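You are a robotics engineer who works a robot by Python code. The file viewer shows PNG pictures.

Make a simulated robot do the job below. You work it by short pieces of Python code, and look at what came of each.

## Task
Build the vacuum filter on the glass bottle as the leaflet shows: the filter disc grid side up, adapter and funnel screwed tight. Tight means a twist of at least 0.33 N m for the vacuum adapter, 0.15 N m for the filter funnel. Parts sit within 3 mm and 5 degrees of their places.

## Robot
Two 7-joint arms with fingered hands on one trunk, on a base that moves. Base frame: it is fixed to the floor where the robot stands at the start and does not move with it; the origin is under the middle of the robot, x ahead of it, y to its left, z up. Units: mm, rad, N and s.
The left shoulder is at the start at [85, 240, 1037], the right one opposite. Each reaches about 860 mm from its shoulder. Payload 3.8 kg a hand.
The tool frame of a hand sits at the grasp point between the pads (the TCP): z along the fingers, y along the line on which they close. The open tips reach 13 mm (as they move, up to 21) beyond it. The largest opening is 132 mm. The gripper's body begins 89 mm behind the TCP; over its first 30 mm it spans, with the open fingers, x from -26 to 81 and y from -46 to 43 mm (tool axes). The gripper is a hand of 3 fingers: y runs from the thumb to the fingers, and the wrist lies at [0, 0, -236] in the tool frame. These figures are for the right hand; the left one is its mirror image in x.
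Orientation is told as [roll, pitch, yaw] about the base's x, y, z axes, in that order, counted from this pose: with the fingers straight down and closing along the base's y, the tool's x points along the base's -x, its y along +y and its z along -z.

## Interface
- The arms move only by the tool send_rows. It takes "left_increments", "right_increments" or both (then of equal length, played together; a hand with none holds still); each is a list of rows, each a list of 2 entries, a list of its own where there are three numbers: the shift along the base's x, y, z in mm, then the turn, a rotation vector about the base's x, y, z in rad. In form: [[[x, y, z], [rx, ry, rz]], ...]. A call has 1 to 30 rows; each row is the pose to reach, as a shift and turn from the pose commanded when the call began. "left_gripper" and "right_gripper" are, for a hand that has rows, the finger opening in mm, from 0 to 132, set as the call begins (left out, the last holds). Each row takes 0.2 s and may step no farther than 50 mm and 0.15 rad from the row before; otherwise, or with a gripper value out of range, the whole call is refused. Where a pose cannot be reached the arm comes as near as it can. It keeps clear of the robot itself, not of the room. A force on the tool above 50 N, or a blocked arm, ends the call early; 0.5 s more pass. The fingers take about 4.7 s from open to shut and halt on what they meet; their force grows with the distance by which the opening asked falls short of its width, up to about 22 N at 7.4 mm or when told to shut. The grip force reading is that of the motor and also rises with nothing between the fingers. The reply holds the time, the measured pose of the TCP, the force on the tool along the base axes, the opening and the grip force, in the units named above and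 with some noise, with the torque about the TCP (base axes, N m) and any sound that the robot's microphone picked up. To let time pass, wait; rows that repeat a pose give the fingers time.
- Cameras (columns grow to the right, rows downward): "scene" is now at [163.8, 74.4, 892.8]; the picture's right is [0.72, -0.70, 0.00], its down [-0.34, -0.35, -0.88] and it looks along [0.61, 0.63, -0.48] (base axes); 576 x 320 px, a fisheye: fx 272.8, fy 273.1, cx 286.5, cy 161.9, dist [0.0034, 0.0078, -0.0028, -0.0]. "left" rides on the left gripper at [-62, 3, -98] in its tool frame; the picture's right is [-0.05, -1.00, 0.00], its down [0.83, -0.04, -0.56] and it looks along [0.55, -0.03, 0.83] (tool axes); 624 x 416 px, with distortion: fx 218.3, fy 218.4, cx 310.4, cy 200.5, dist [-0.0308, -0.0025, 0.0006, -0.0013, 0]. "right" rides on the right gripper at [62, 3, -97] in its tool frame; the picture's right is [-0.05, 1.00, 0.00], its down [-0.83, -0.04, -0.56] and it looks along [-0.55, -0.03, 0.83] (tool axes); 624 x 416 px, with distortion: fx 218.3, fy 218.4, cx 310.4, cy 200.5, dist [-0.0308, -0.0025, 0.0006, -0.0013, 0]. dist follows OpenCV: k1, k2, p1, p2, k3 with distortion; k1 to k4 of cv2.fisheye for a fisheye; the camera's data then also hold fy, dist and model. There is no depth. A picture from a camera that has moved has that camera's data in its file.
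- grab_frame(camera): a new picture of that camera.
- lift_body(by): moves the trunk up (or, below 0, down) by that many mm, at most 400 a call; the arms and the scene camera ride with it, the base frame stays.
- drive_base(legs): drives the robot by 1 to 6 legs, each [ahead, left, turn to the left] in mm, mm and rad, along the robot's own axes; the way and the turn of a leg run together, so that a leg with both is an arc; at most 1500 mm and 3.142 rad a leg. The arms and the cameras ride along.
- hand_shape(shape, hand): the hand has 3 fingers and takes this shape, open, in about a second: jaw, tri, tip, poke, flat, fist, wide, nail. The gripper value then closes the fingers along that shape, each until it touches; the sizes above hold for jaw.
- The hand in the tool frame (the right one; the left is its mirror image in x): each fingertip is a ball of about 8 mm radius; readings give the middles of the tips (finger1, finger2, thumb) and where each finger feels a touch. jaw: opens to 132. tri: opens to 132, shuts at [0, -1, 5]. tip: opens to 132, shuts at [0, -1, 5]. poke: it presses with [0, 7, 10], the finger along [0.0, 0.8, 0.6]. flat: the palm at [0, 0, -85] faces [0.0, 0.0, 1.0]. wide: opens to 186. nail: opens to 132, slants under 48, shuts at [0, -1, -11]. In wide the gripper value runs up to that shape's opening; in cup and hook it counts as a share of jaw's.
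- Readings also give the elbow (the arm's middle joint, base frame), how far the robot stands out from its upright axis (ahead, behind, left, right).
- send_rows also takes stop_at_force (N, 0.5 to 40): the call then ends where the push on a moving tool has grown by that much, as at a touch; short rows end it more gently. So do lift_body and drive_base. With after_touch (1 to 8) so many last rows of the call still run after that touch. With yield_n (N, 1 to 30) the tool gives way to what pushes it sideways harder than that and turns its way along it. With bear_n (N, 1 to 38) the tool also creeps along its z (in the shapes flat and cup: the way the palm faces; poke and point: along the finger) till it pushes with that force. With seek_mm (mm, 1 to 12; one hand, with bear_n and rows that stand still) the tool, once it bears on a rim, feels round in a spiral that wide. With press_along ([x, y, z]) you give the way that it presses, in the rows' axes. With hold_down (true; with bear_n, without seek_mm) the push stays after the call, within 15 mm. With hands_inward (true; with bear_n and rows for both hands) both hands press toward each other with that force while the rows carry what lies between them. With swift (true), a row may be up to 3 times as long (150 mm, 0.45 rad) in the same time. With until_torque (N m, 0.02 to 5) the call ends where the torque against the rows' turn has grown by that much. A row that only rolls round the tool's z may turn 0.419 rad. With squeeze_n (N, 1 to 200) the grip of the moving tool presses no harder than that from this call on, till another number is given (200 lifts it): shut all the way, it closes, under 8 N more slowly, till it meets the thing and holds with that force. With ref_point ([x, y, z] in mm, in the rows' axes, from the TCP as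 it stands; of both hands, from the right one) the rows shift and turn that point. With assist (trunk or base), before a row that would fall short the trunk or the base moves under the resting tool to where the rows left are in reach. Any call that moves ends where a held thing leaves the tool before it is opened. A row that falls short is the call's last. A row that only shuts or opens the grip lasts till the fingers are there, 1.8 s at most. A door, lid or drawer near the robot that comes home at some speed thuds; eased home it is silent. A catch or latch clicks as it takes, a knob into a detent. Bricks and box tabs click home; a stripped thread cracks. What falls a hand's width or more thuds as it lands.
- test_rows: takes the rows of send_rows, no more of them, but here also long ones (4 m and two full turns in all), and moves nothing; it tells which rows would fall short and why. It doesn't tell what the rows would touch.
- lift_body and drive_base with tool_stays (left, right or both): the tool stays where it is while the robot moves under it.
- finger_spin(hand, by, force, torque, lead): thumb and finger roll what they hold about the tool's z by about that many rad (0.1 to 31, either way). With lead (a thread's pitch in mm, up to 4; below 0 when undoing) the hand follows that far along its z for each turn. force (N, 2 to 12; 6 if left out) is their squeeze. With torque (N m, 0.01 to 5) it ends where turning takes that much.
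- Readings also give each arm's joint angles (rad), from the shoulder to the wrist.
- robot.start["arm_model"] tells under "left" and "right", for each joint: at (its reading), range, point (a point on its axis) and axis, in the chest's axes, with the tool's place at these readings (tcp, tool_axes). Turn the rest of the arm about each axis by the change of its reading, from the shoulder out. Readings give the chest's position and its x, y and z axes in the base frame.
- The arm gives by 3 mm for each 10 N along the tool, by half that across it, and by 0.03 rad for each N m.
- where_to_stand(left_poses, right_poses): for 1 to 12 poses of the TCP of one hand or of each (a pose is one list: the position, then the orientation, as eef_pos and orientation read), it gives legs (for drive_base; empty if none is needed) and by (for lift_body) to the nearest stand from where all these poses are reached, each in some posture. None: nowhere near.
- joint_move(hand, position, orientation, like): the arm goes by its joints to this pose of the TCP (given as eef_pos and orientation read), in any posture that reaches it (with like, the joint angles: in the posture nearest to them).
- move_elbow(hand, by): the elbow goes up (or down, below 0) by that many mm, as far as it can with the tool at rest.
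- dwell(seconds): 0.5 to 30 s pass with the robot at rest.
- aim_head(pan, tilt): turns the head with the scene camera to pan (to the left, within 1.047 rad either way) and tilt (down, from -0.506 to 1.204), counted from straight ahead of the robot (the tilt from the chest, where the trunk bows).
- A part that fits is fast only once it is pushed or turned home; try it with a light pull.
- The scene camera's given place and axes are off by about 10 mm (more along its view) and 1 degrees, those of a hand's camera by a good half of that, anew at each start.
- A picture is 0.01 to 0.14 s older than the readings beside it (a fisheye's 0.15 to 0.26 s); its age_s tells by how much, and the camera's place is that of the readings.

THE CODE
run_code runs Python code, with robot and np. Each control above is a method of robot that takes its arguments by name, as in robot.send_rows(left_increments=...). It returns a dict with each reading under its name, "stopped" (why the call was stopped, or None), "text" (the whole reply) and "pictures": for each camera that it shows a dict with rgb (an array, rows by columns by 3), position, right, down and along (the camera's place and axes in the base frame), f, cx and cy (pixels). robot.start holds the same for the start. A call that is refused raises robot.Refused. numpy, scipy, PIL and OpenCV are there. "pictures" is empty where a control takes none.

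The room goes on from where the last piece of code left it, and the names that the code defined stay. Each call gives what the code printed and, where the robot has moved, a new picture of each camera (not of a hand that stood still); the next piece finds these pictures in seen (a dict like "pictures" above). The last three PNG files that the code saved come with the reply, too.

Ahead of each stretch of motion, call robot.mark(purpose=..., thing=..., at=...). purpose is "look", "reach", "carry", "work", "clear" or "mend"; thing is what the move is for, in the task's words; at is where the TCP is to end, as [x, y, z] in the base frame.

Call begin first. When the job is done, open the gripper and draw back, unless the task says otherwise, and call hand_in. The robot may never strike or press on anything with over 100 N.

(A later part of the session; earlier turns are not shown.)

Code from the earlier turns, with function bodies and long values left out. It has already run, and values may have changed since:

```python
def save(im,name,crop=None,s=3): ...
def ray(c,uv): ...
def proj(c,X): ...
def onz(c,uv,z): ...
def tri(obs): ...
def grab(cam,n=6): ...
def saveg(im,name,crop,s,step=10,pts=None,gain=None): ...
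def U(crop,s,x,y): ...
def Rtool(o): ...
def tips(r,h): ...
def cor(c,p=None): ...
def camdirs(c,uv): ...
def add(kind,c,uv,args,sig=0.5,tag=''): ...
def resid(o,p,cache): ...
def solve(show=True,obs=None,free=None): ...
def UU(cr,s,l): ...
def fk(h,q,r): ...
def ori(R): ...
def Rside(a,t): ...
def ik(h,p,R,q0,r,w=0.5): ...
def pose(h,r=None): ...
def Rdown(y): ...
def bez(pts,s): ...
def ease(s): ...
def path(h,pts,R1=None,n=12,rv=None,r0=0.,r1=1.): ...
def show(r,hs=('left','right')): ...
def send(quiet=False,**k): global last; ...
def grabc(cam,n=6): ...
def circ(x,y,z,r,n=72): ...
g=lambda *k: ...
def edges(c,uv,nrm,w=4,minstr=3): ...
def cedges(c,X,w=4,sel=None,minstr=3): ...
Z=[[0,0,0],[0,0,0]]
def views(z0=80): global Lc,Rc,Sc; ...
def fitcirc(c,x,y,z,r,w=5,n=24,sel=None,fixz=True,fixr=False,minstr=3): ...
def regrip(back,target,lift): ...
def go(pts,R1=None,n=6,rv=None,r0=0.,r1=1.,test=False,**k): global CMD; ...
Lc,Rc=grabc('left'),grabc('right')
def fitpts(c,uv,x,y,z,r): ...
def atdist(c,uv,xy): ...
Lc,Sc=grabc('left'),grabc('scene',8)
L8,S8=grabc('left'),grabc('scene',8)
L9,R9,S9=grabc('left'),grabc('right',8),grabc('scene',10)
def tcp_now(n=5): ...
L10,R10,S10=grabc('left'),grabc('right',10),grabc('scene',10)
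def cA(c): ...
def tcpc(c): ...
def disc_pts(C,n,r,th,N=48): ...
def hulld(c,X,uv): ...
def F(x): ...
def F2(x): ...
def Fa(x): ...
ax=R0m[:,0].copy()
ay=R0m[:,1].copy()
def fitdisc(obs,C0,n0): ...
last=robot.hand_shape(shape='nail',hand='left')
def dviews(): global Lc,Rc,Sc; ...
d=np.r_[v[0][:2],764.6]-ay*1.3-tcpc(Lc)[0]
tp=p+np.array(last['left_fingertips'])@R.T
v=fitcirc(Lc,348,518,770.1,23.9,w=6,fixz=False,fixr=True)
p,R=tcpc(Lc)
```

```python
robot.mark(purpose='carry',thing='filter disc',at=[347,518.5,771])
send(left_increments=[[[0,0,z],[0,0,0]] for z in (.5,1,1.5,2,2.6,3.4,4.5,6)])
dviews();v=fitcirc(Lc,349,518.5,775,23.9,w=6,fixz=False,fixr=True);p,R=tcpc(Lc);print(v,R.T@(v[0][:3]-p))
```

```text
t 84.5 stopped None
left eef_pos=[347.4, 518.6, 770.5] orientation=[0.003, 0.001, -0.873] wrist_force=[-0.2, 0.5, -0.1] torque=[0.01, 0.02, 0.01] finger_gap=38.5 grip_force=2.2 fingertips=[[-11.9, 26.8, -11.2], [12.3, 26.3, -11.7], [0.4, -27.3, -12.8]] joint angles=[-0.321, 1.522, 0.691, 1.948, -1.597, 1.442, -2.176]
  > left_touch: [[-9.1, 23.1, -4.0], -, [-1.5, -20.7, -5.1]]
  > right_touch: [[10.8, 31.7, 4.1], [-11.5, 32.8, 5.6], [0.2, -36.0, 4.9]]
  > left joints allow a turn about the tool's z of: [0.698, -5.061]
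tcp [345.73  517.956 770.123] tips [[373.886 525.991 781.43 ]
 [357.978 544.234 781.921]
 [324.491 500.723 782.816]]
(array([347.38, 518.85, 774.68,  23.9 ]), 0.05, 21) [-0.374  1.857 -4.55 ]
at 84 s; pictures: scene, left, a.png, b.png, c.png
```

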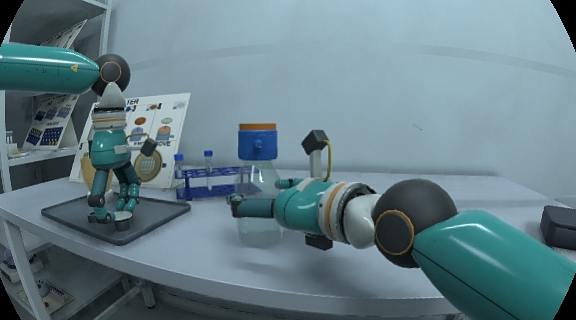

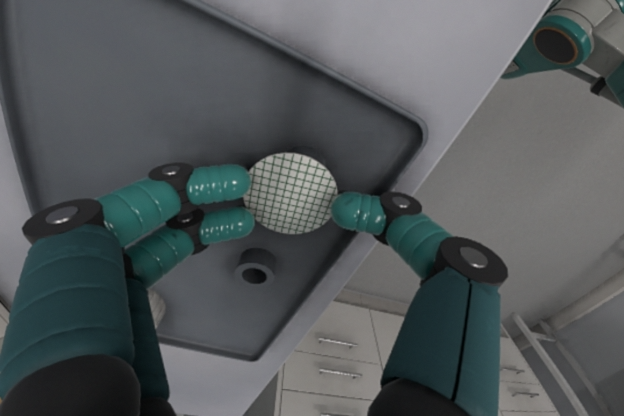

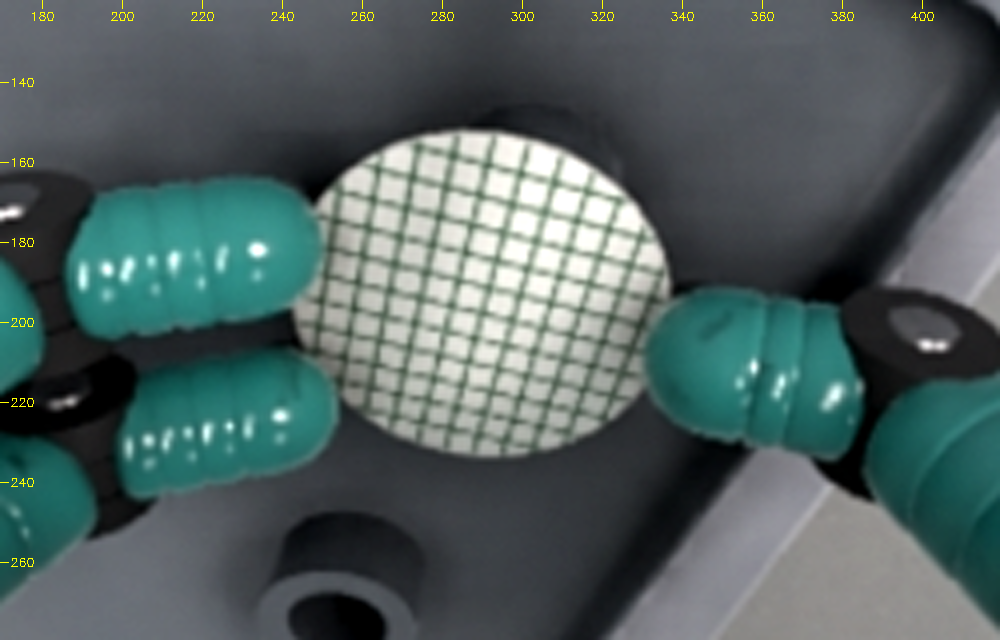

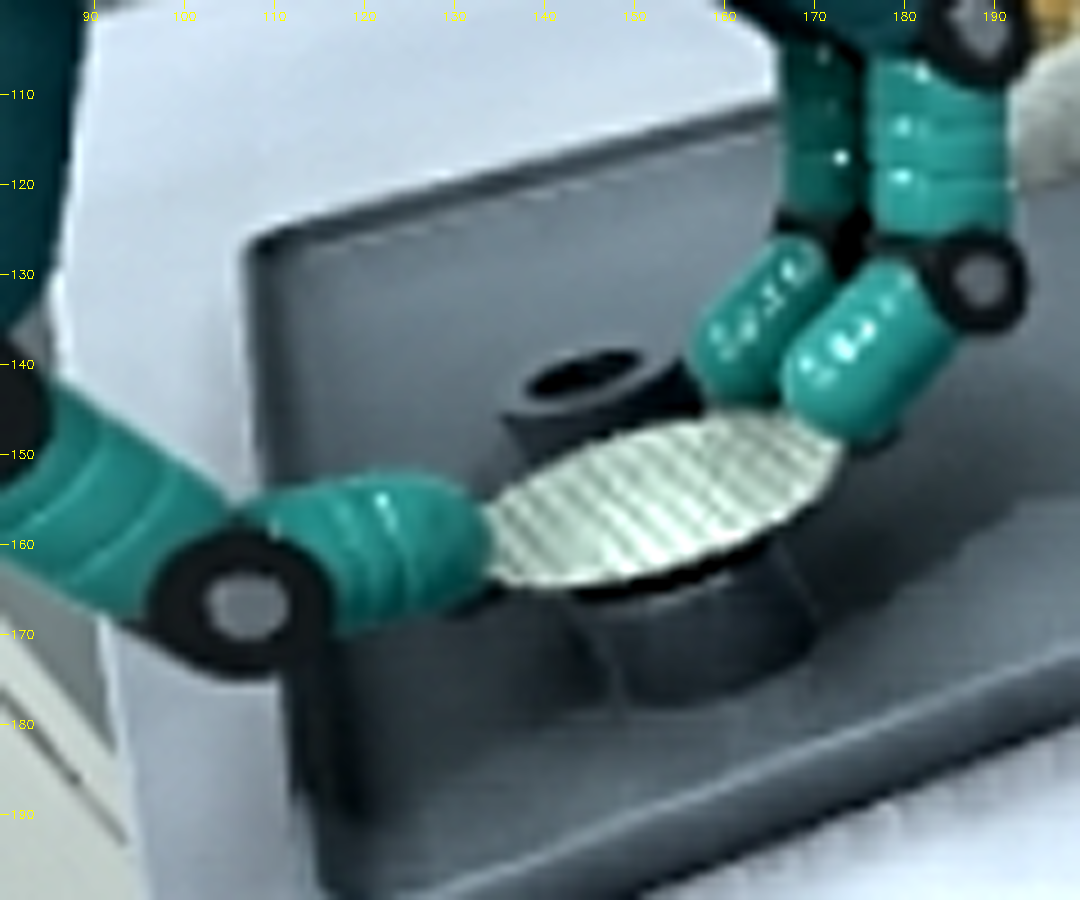

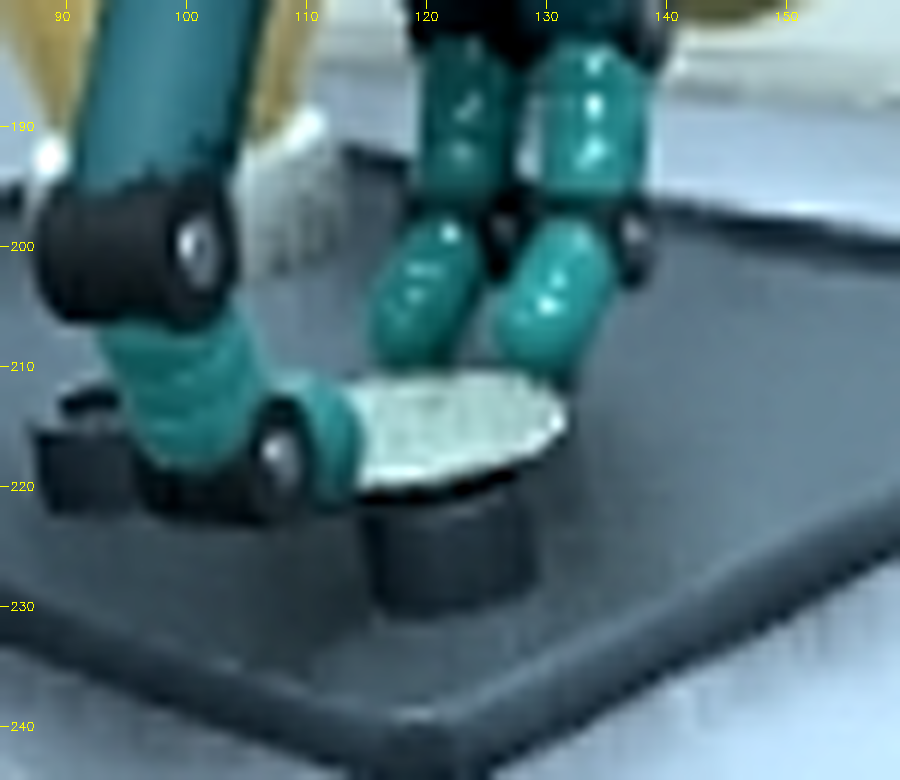

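```python
last=robot.dwell(seconds=1.0);show(last,['left'])
dviews();v=fitcirc(Lc,*v[0],w=6,fixz=False,fixr=True);p,R=tcpc(Lc);print(v,R.T@(v[0][:3]-p))
```

```text
t 85.5 stopped None
left eef_pos=[347.4, 518.6, 770.6] orientation=[0.002, -0.001, -0.871] wrist_force=[0.0, 0.3, 0.6] torque=[0.04, 0.0, 0.0] finger_gap=38.5 grip_force=1.8 fingertips=[[-11.9, 26.8, -11.2], [12.3, 26.3, -11.7], [0.4, -27.3, -12.8]] joint angles=[-0.321, 1.524, 0.691, 1.946, -1.595, 1.443, -2.176]
  > left_mean force: [-0.25, -0.18, -0.07]
  > left_touch: [[-9.4, 23.2, -4.3], -, [-2.3, -20.7, -4.8]]
  > right_mean force: [-0.11, -0.54, -0.34]
  > right_touch: [[11.0, 32.3, 3.6], [-11.6, 33.7, 4.4], [-0.6, -35.7, 4.8]]
tcp [345.818 517.968 770.234] tips [[373.976 526.004 781.539]
 [358.067 544.248 782.035]
 [324.58  500.731 782.928]]
(array([347.5 , 518.83, 774.84,  23.9 ]), 0.04, 21) [-0.417  1.861 -4.599]
at 85 s; pictures: scene, a.png, b.png, c.png
```

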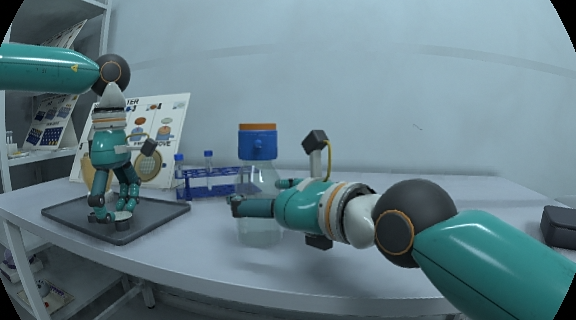

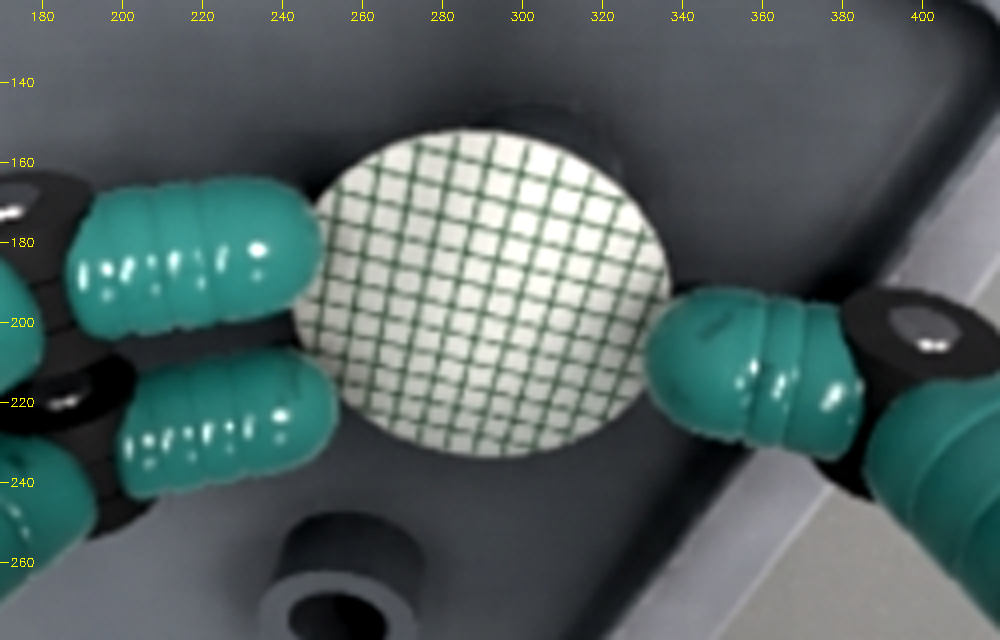

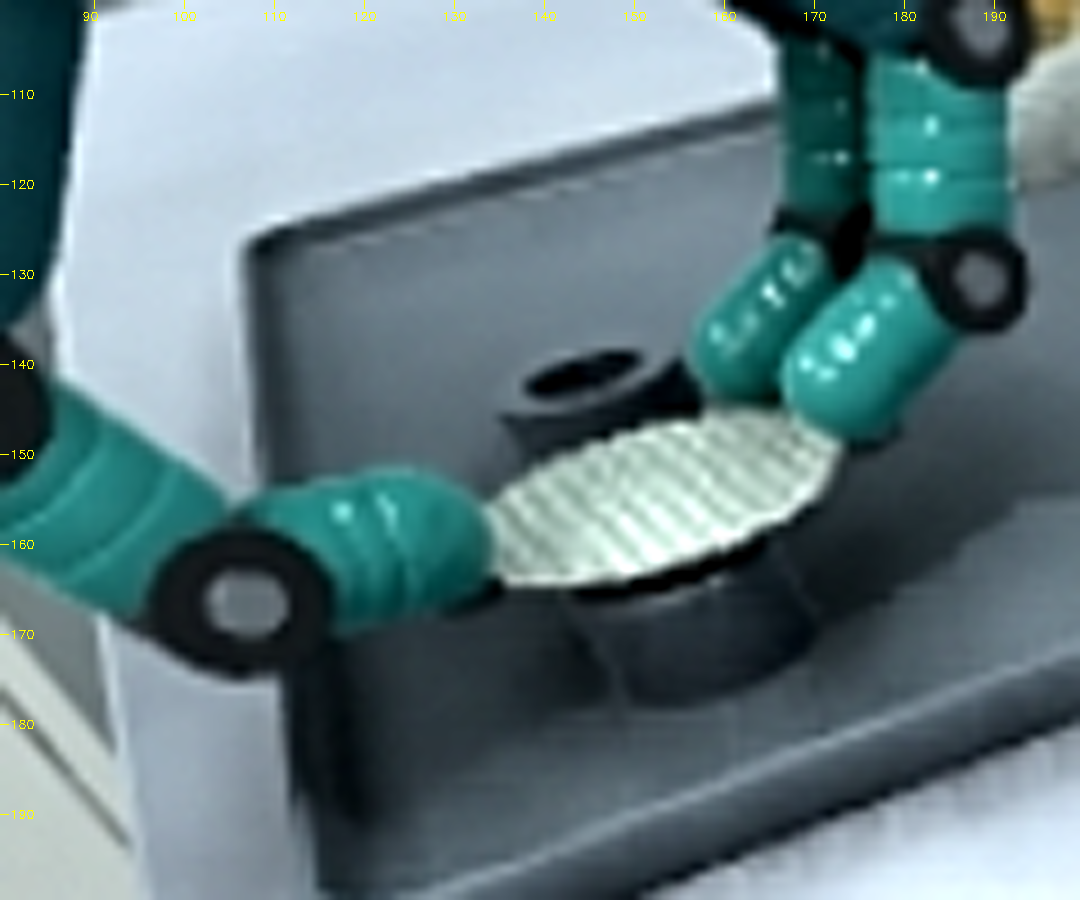

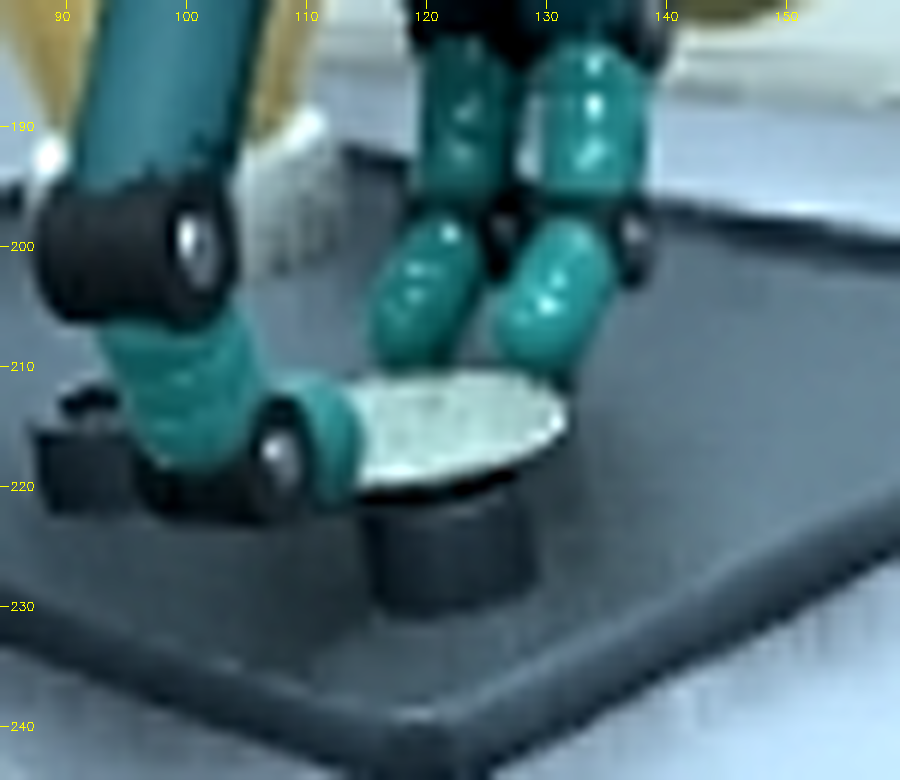

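```python
CMD=np.array([346.8,518.2,770.5])
robot.mark(purpose='carry',thing='filter disc',at=[484,318,932])
go([[347,518,850],[347,518,950],[440,390,985],[484.3,318.3,975],[484.3,318.3,932]],n=22,test=True)
def pviews():
    global Lc,Sc
    Lc,Sc=grabc('left'),grabc('scene',10)
    saveg(Lc,'a.png',(200,100,400,260),5,20);saveg(Sc,'c.png',(220,95,295,160),12,10)
pviews();p,R=tcpc(Lc);v=fitcirc(Lc,*(p+R@[-.4,1.9,-4.6]),23.9,w=6,fixz=False,fixr=True);print(p,v,R.T@(v[0][:3]-p))
```

```text
t 90.3 stopped None
left eef_pos=[483.8, 317.9, 933.3] orientation=[0.002, -0.001, -0.871] wrist_force=[0.3, -0.5, 0.1] torque=[0.01, 0.0, -0.04] finger_gap=38.5 grip_force=2.3 fingertips=[[-11.9, 26.8, -11.2], [12.3, 26.3, -11.7], [0.4, -27.3, -12.8]] joint angles=[-0.361, 2.306, 0.96, 1.723, -1.077, 1.428, -1.812]
  > left_touch: [-, -, [-2.1, -21.1, -4.6]]
  > right_touch: [[11.5, 32.2, 4.6], [-12.0, 32.8, 4.9], [-0.1, -36.2, 4.7]]
  > left joints allow a turn about the tool's z of: [1.222, -4.887]
[483.664 317.695 930.878] (array([485.54, 318.86, 934.99,  23.9 ]), 0.36, 20) [-0.319  2.201 -4.104]
at 90 s; pictures: scene, left, a.png, c.png
```

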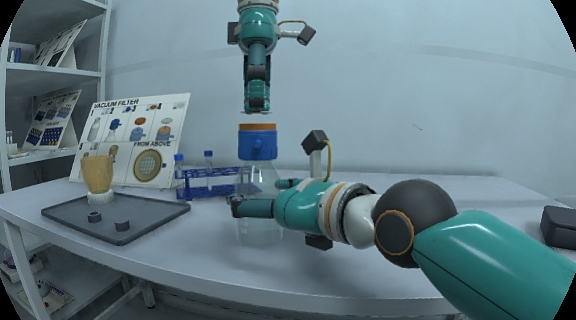

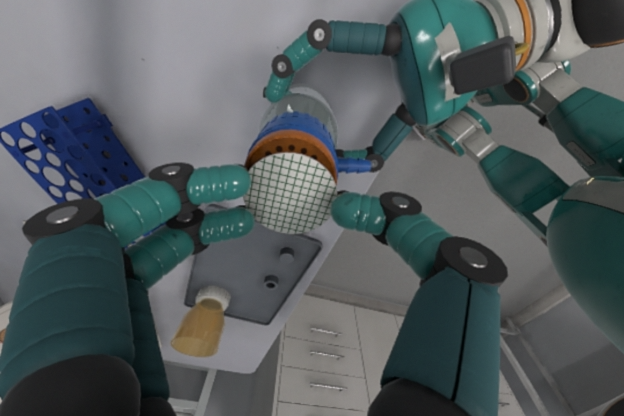

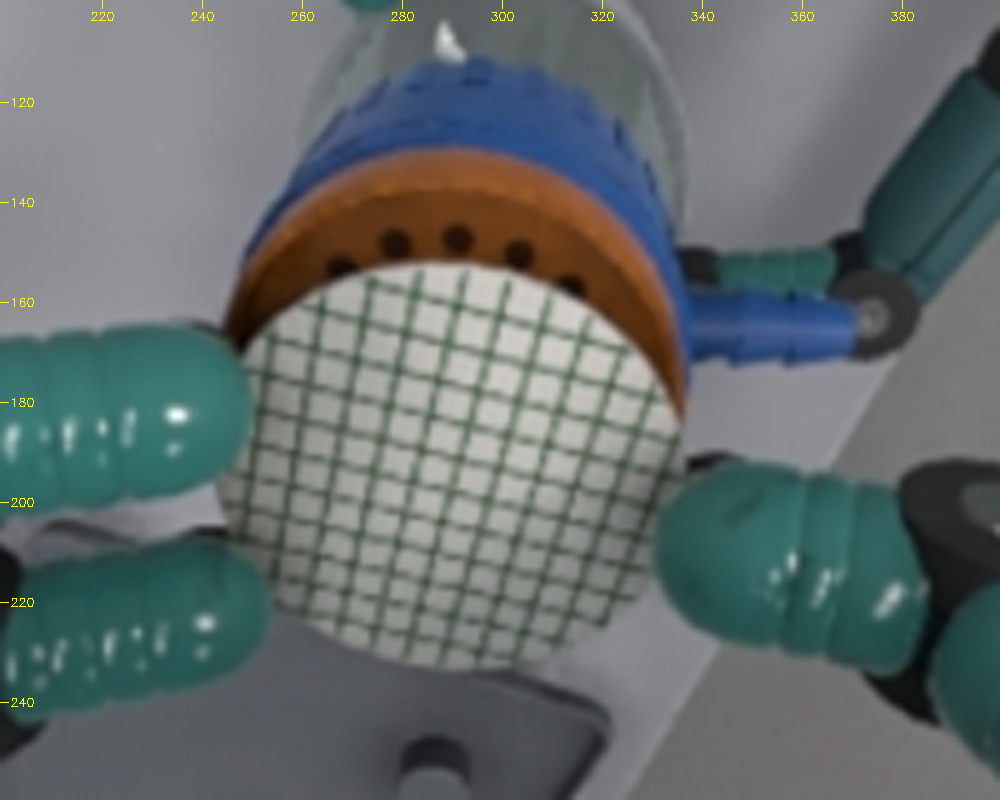

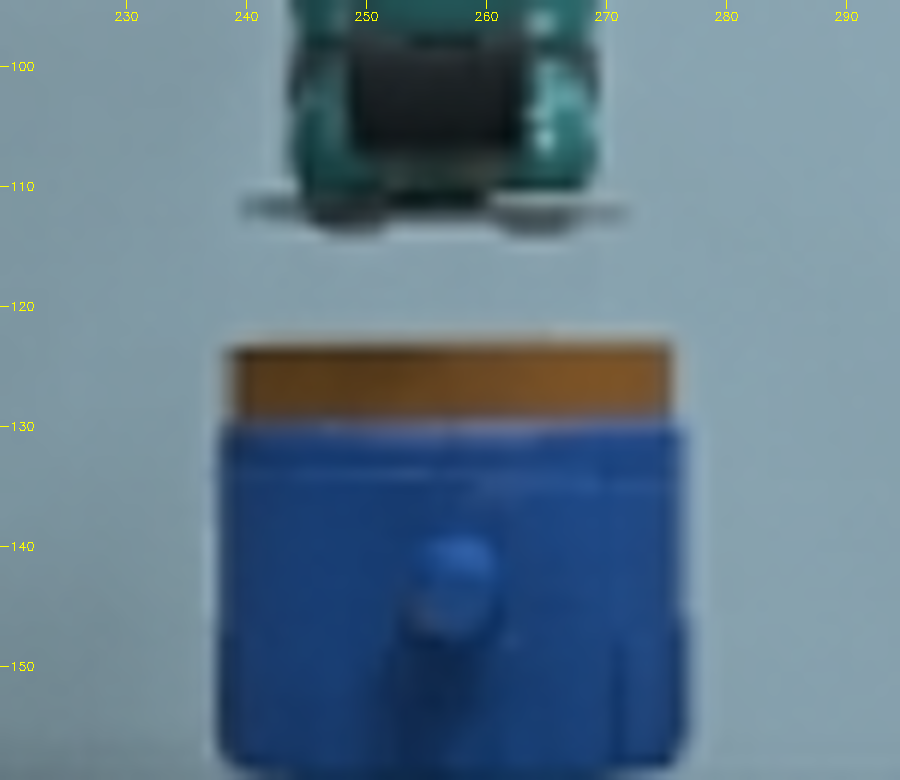

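```python
a=onz(cor(L8),UU((190,90),5,[(475,325),(545,319),(612,337),(533,492)]),919)
b=onz(cor(Lc),UU((200,100),5,[(396,243),(458,240),(519,255)]),v[0][2]-17.5)
cen=(b-a[:3]).mean(0)+a[3];print(a,b,cen,'offset tool',(cen-v[0][:3])@ax,(cen-v[0][:3])@ay)
q=fitpts(Lc,UU((200,100),5,[(228,320),(270,238),(350,184),(450,166),(550,193),(630,262),(678,345),(686,400)]),485,319,v[0][2]-15.7,26.3);print(q,(q[0]-v[0][:2])@ax[:2],(q[0]-v[0][:2])@ay[:2])
im=Sc['rgb'].astype(float).sum(2);print(np.round(im[111:113,236:278].min(0)));print(np.round(im[126,236:278]))
```

```text
[[503.514 308.642 919.   ]
 [499.144 303.649 919.   ]
 [493.365 300.603 919.   ]
 [487.508 318.497 919.   ]] [[503.211 309.036 917.49 ]
 [498.711 304.319 917.49 ]
 [492.988 301.141 917.49 ]] [487.137 319.031 917.49 ] offset tool -0.8675504438577187 1.2606594111439324
(array([487.1, 318.8]), array([-1.2, -0.2,  0.3,  0.9,  0.4, -1.1, -0.4,  0. ])) -1.0507333664691225 1.1546780124141642
[449. 453. 457. 444. 372. 346. 303. 288. 280. 171. 153. 140. 133. 122.
 121. 133. 102.  72.  60.  65.  78.  74.  69.  91. 189. 259. 267. 279.
 292. 297. 288. 320. 357. 392. 395. 409. 446. 474. 472. 473. 472. 469.]
[448. 460. 393. 274. 168. 168. 169. 167. 169. 173. 174. 171. 166. 167.
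 168. 167. 169. 175. 183. 191. 195. 201. 208. 213. 217. 220. 223. 226.
 231. 237. 239. 242. 243. 246. 244. 248. 246. 244. 255. 278. 443. 482.]
at 90 s; pictures: none, as the robot has not moved
```

```python
d=-1.2*ax+1.1*ay;d[2]=0
robot.mark(purpose='carry',thing='filter disc',at=[486,318,921])
send(left_increments=[[(d+[0,0,-z]).tolist(),[0,0,0]] for z in(3,6,8.5,10,10.7)])
pviews();p,R=tcpc(Lc);v=fitcirc(Lc,*(p+R@[-.4,1.9,-4.6]),23.9,w=4,fixz=False,fixr=True);print(p,v,R.T@(v[0][:3]-p))
```

```text
t 91.6 stopped None
left eef_pos=[485.6, 317.3, 921.5] orientation=[0.002, -0.001, -0.871] wrist_force=[0.6, -0.2, -0.1] torque=[-0.01, -0.03, 0.0] finger_gap=38.5 grip_force=1.7 fingertips=[[-11.9, 26.8, -11.2], [12.3, 26.3, -11.7], [0.4, -27.3, -12.8]] joint angles=[-0.379, 2.311, 0.949, 1.728, -1.084, 1.398, -1.812]
  > left_touch: [-, -, [-2.3, -20.6, -5.2]]
  > right_touch: [[10.9, 32.4, 3.4], [-12.7, 33.5, 5.0], [-0.1, -35.9, 5.1]]
  > left joints allow a turn about the tool's z of: [1.222, -4.887]
[485.806 316.683 921.1  ] (array([487.83, 317.68, 925.82,  23.9 ]), 0.18, 21) [-0.542  2.206 -4.712]
at 92 s; pictures: scene, left, a.png, c.png
```

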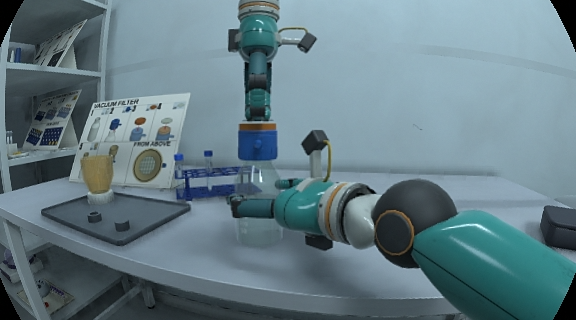

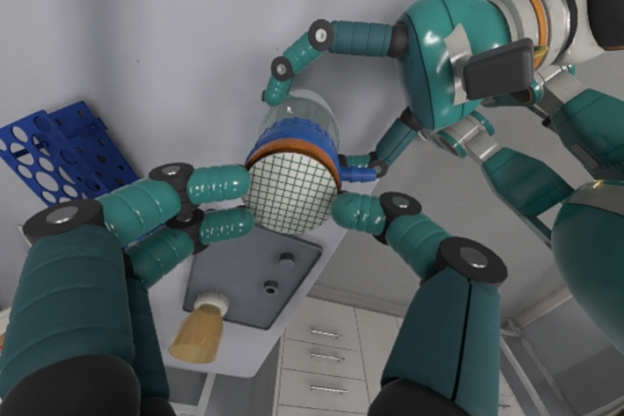

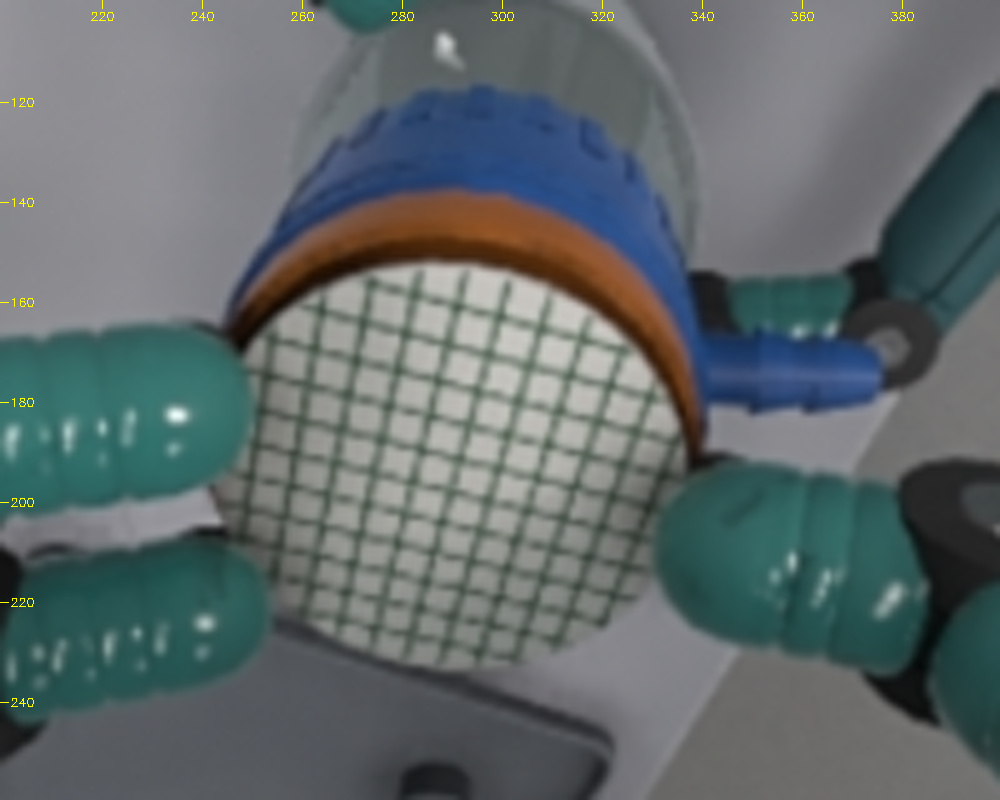

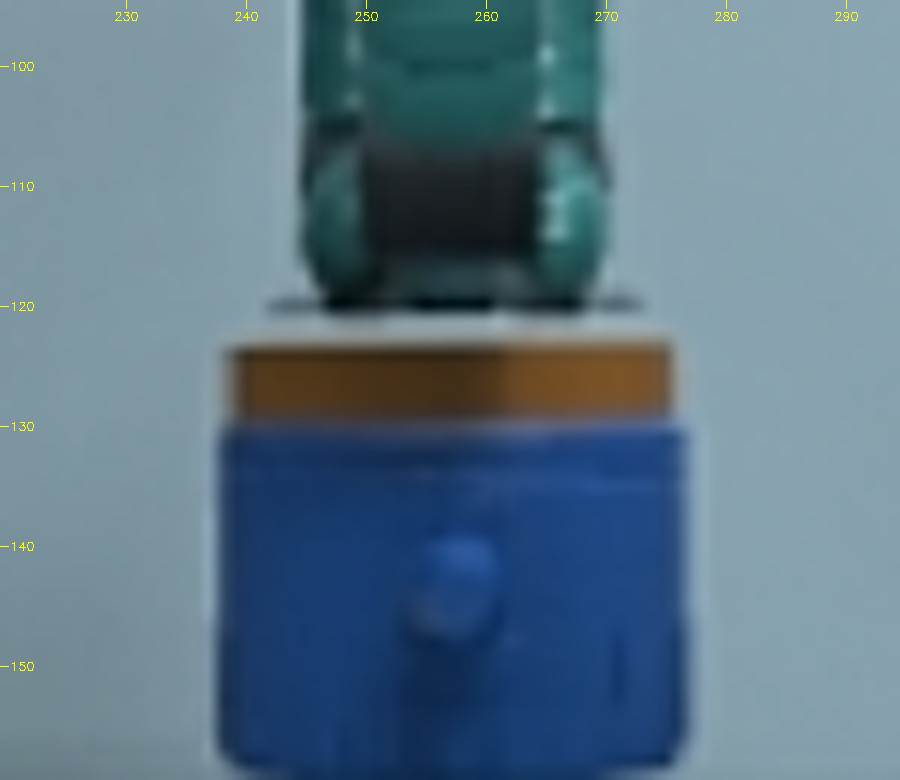

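```python
d=0.3*ax-0.1*ay;d[2]=0
send(left_increments=[[(d+[0,0,-z]).tolist(),[0,0,0]] for z in(1.2,2.1,2.8)])
pviews()
```

```text
t 92.5 stopped None
left eef_pos=[484.4, 317.5, 919.2] orientation=[0.006, -0.001, -0.875] wrist_force=[0.3, -0.6, 1.1] torque=[-0.03, 0.0, 0.02] finger_gap=38.5 grip_force=2.3 fingertips=[[-11.9, 26.8, -11.2], [12.3, 26.3, -11.7], [0.4, -27.3, -12.8]] joint angles=[-0.382, 2.306, 0.946, 1.738, -1.089, 1.389, -1.808]
  > left_touch: [-, -, [-3.0, -22.0, -4.9]]
  > right_touch: [[10.5, 31.8, 3.5], [-11.8, 32.8, 5.5], [-0.2, -35.5, 5.1]]
  > left joints allow a turn about the tool's z of: [1.222, -4.887]
at 93 s; pictures: scene, left, a.png, c.png
```

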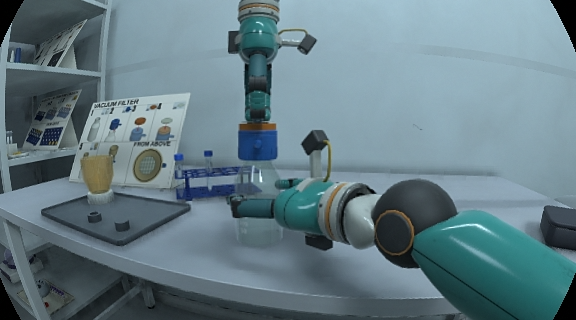

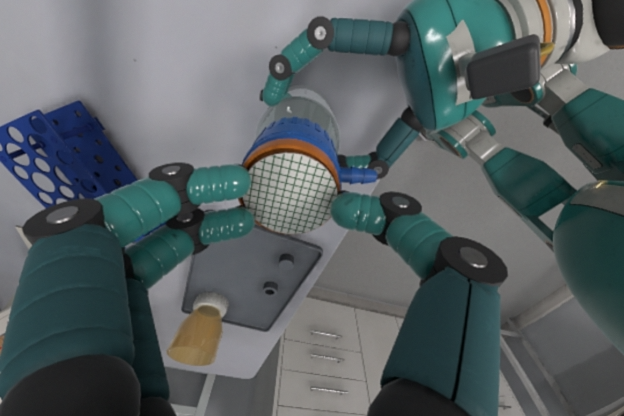

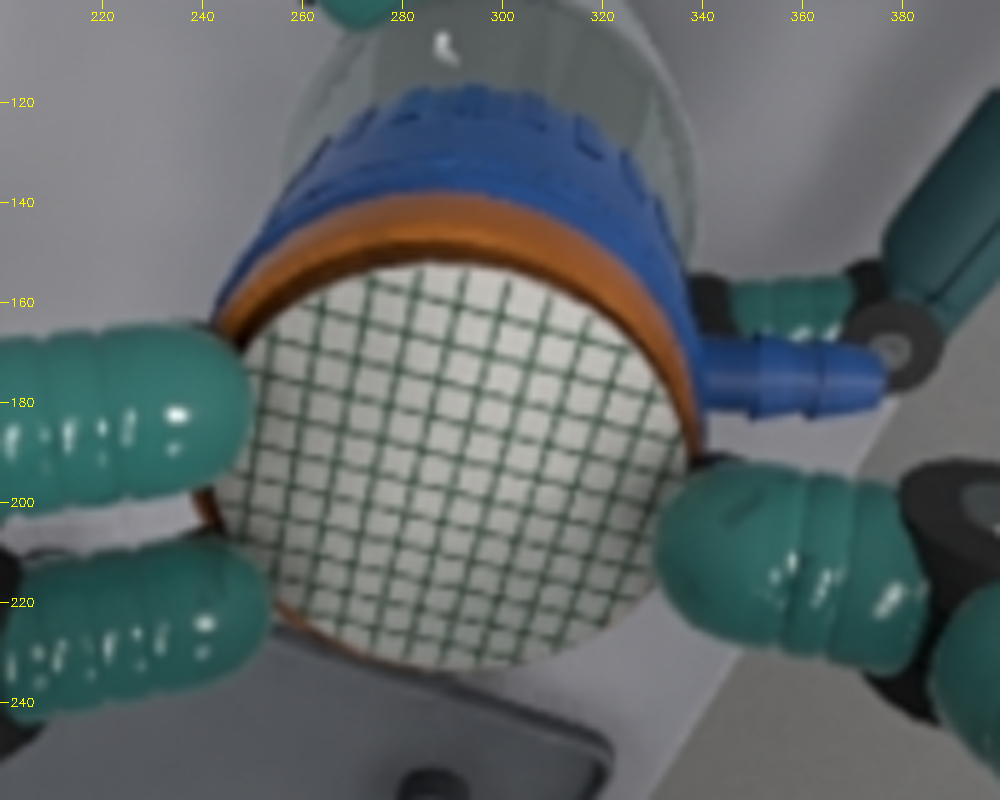

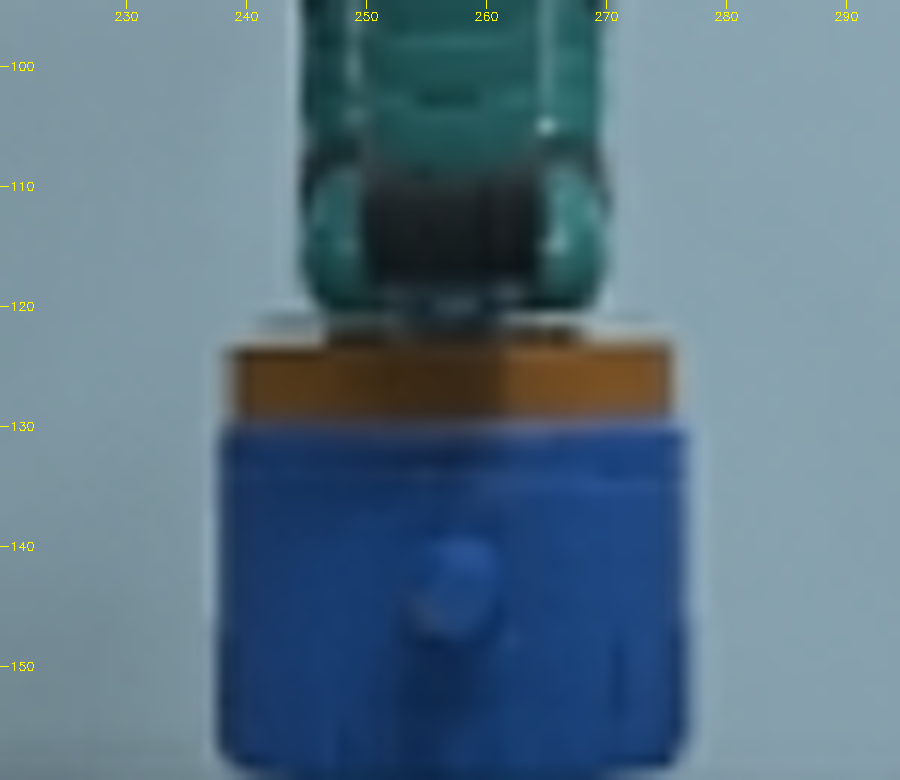

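```python
robot.mark(purpose='clear',thing='filter disc',at=[484,317.5,919])
send(left_increments=[Z],left_gripper=47.5)
pviews()
```

```text
t 93.6 stopped None
left eef_pos=[484.3, 317.4, 919.5] orientation=[0.006, -0.001, -0.875] wrist_force=[-0.5, -0.3, 1.3] torque=[0.07, -0.04, -0.02] finger_gap=48.8 grip_force=0.0 fingertips=[[-12.3, 32.6, -10.8], [12.0, 31.8, -11.0], [0.0, -33.1, -12.0]] joint angles=[-0.38, 2.306, 0.946, 1.738, -1.089, 1.389, -1.806]
  > left_mean force: [-0.26, -0.17, 0.79]
  > left_touch: [[-7.4, 27.7, -1.5], [6.2, 27.3, -3.0], -]
  > right_mean force: [-0.24, 0.1, -0.02]
  > right_touch: [[11.0, 31.7, 3.3], [-11.5, 33.2, 5.0], [0.1, -35.2, 4.9]]
  > left joints allow a turn about the tool's z of: [1.222, -4.887]
at 94 s; pictures: scene, left, a.png, c.png
```

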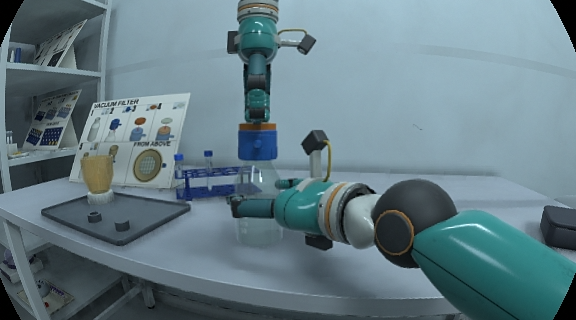

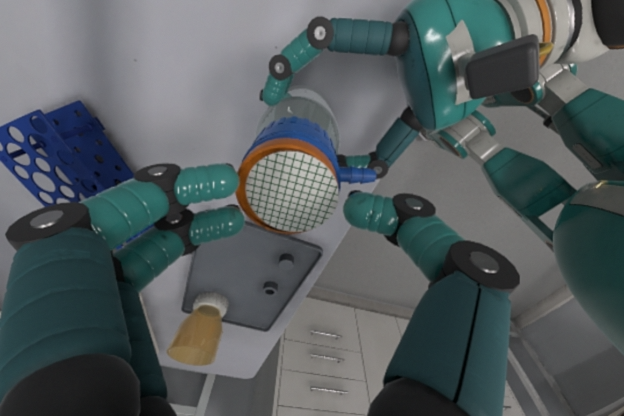

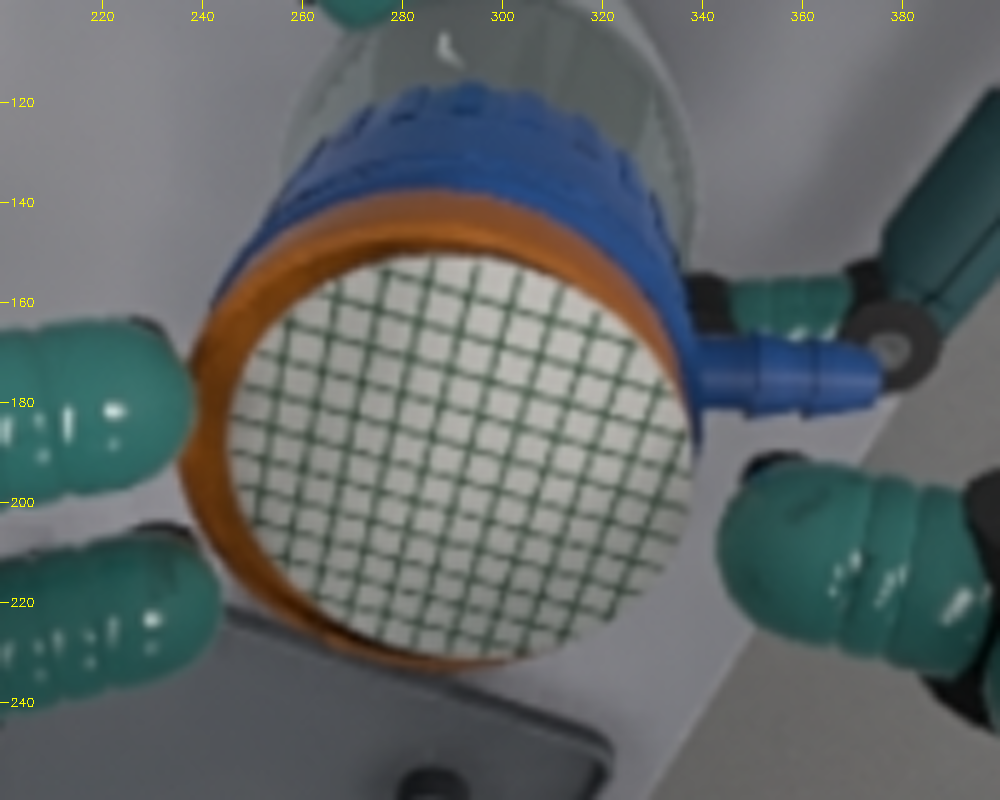

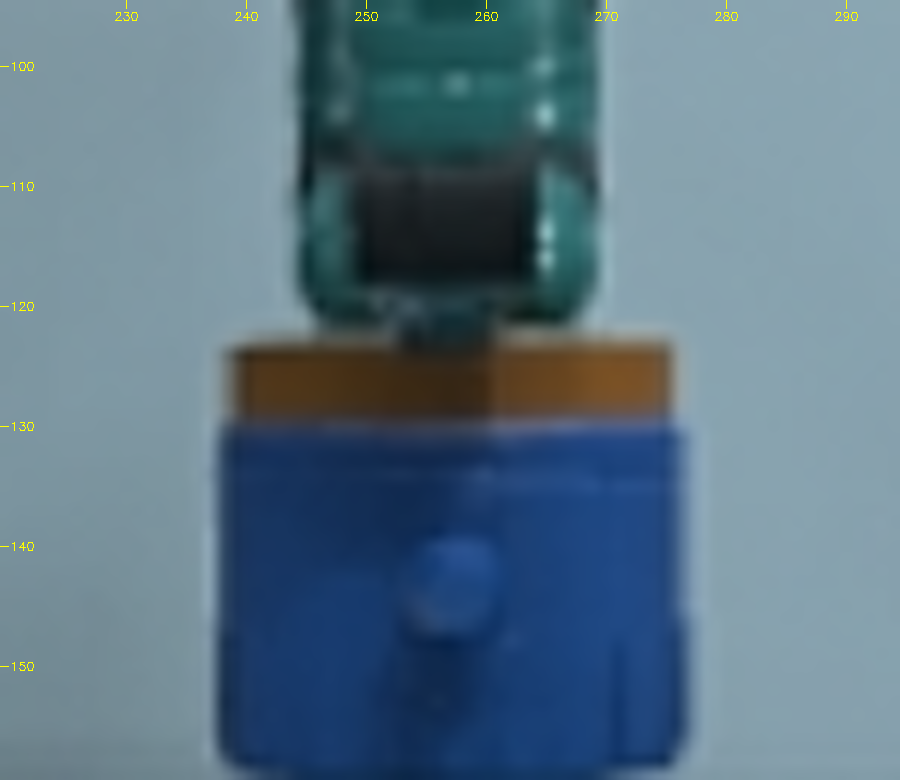

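```python
ayh=ay*[1,1,0]
robot.mark(purpose='work',thing='filter disc',at=(pose('left')[0]+ayh*5.5).tolist())
send(left_increments=[[(ayh*s).tolist(),[0,0,0]] for s in(1.5,3,4,4.8,5.5)])
pviews()
```

```text
t 94.8 stopped None
left eef_pos=[488.6, 320.7, 919.6] orientation=[0.003, 0.0, -0.871] wrist_force=[-0.4, -0.5, -0.4] torque=[-0.02, 0.01, 0.03] finger_gap=48.9 grip_force=0.1 fingertips=[[-12.3, 32.6, -10.8], [12.0, 31.8, -11.0], [0.0, -33.1, -12.0]] joint angles=[-0.387, 2.313, 0.944, 1.712, -1.084, 1.393, -1.829]
  > left_touch: [-, -, [2.3, -27.7, -3.4]]
  > right_touch: [[11.2, 32.8, 3.9], [-11.8, 32.2, 5.0], [-0.4, -36.2, 5.3]]
  > left joints allow a turn about the tool's z of: [1.222, -4.887]
at 95 s; pictures: scene, left, a.png, c.png
```

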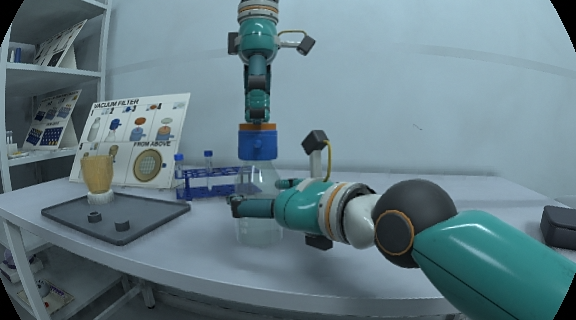

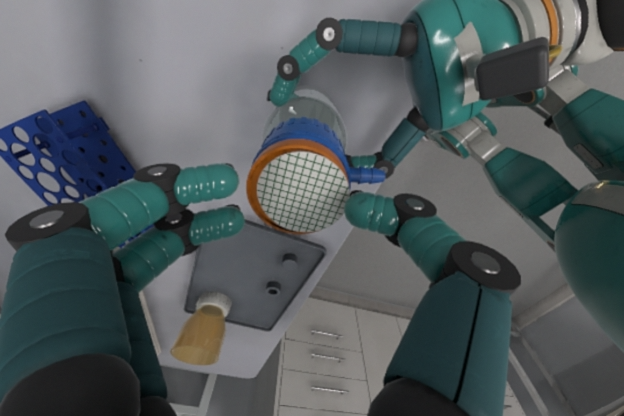

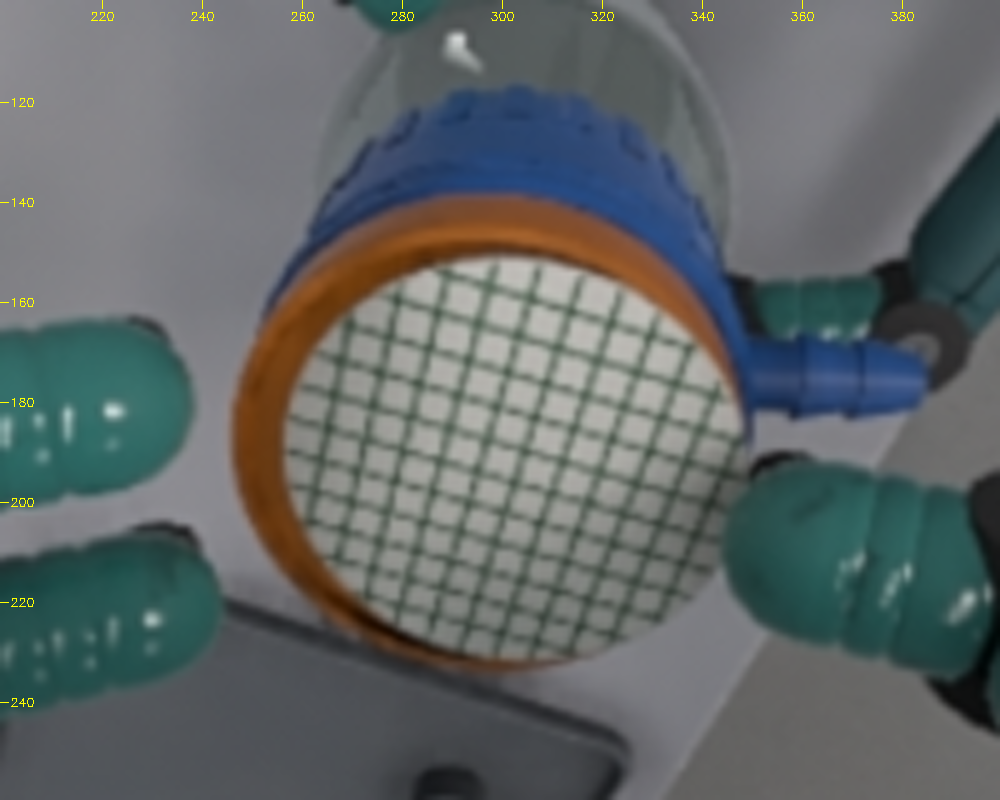

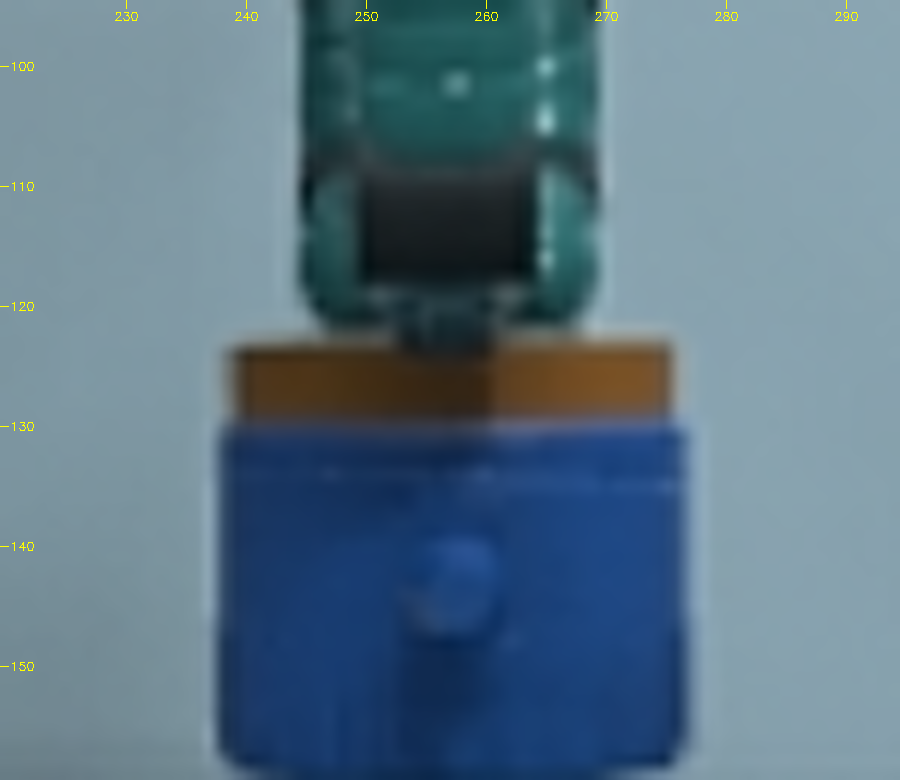

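```python
send(left_increments=[[(ayh*s+[0,0,z]).tolist(),[0,0,0]] for s,z in((0,.8),(.7,.8),(1.4,.8),(2.,.8))])
pviews()
```

```text
t 96.1 stopped None
left eef_pos=[491.4, 321.9, 920.9] orientation=[0.003, -0.001, -0.873] wrist_force=[-1.8, -1.8, 0.3] torque=[0.01, -0.02, 0.01] finger_gap=48.9 grip_force=0.0 fingertips=[[-12.3, 32.6, -10.8], [12.0, 31.8, -11.0], [-0.1, -33.6, -11.9]] joint angles=[-0.387, 2.316, 0.944, 1.705, -1.082, 1.393, -1.834]
  > left_touch: [-, -, [1.9, -27.2, -2.9]]
  > right_touch: [[10.5, 32.7, 3.9], [-12.0, 32.4, 4.9], [0.9, -36.1, 4.6]]
  > left joints allow a turn about the tool's z of: [1.222, -5.061]
at 96 s; pictures: scene, a.png, c.png
```

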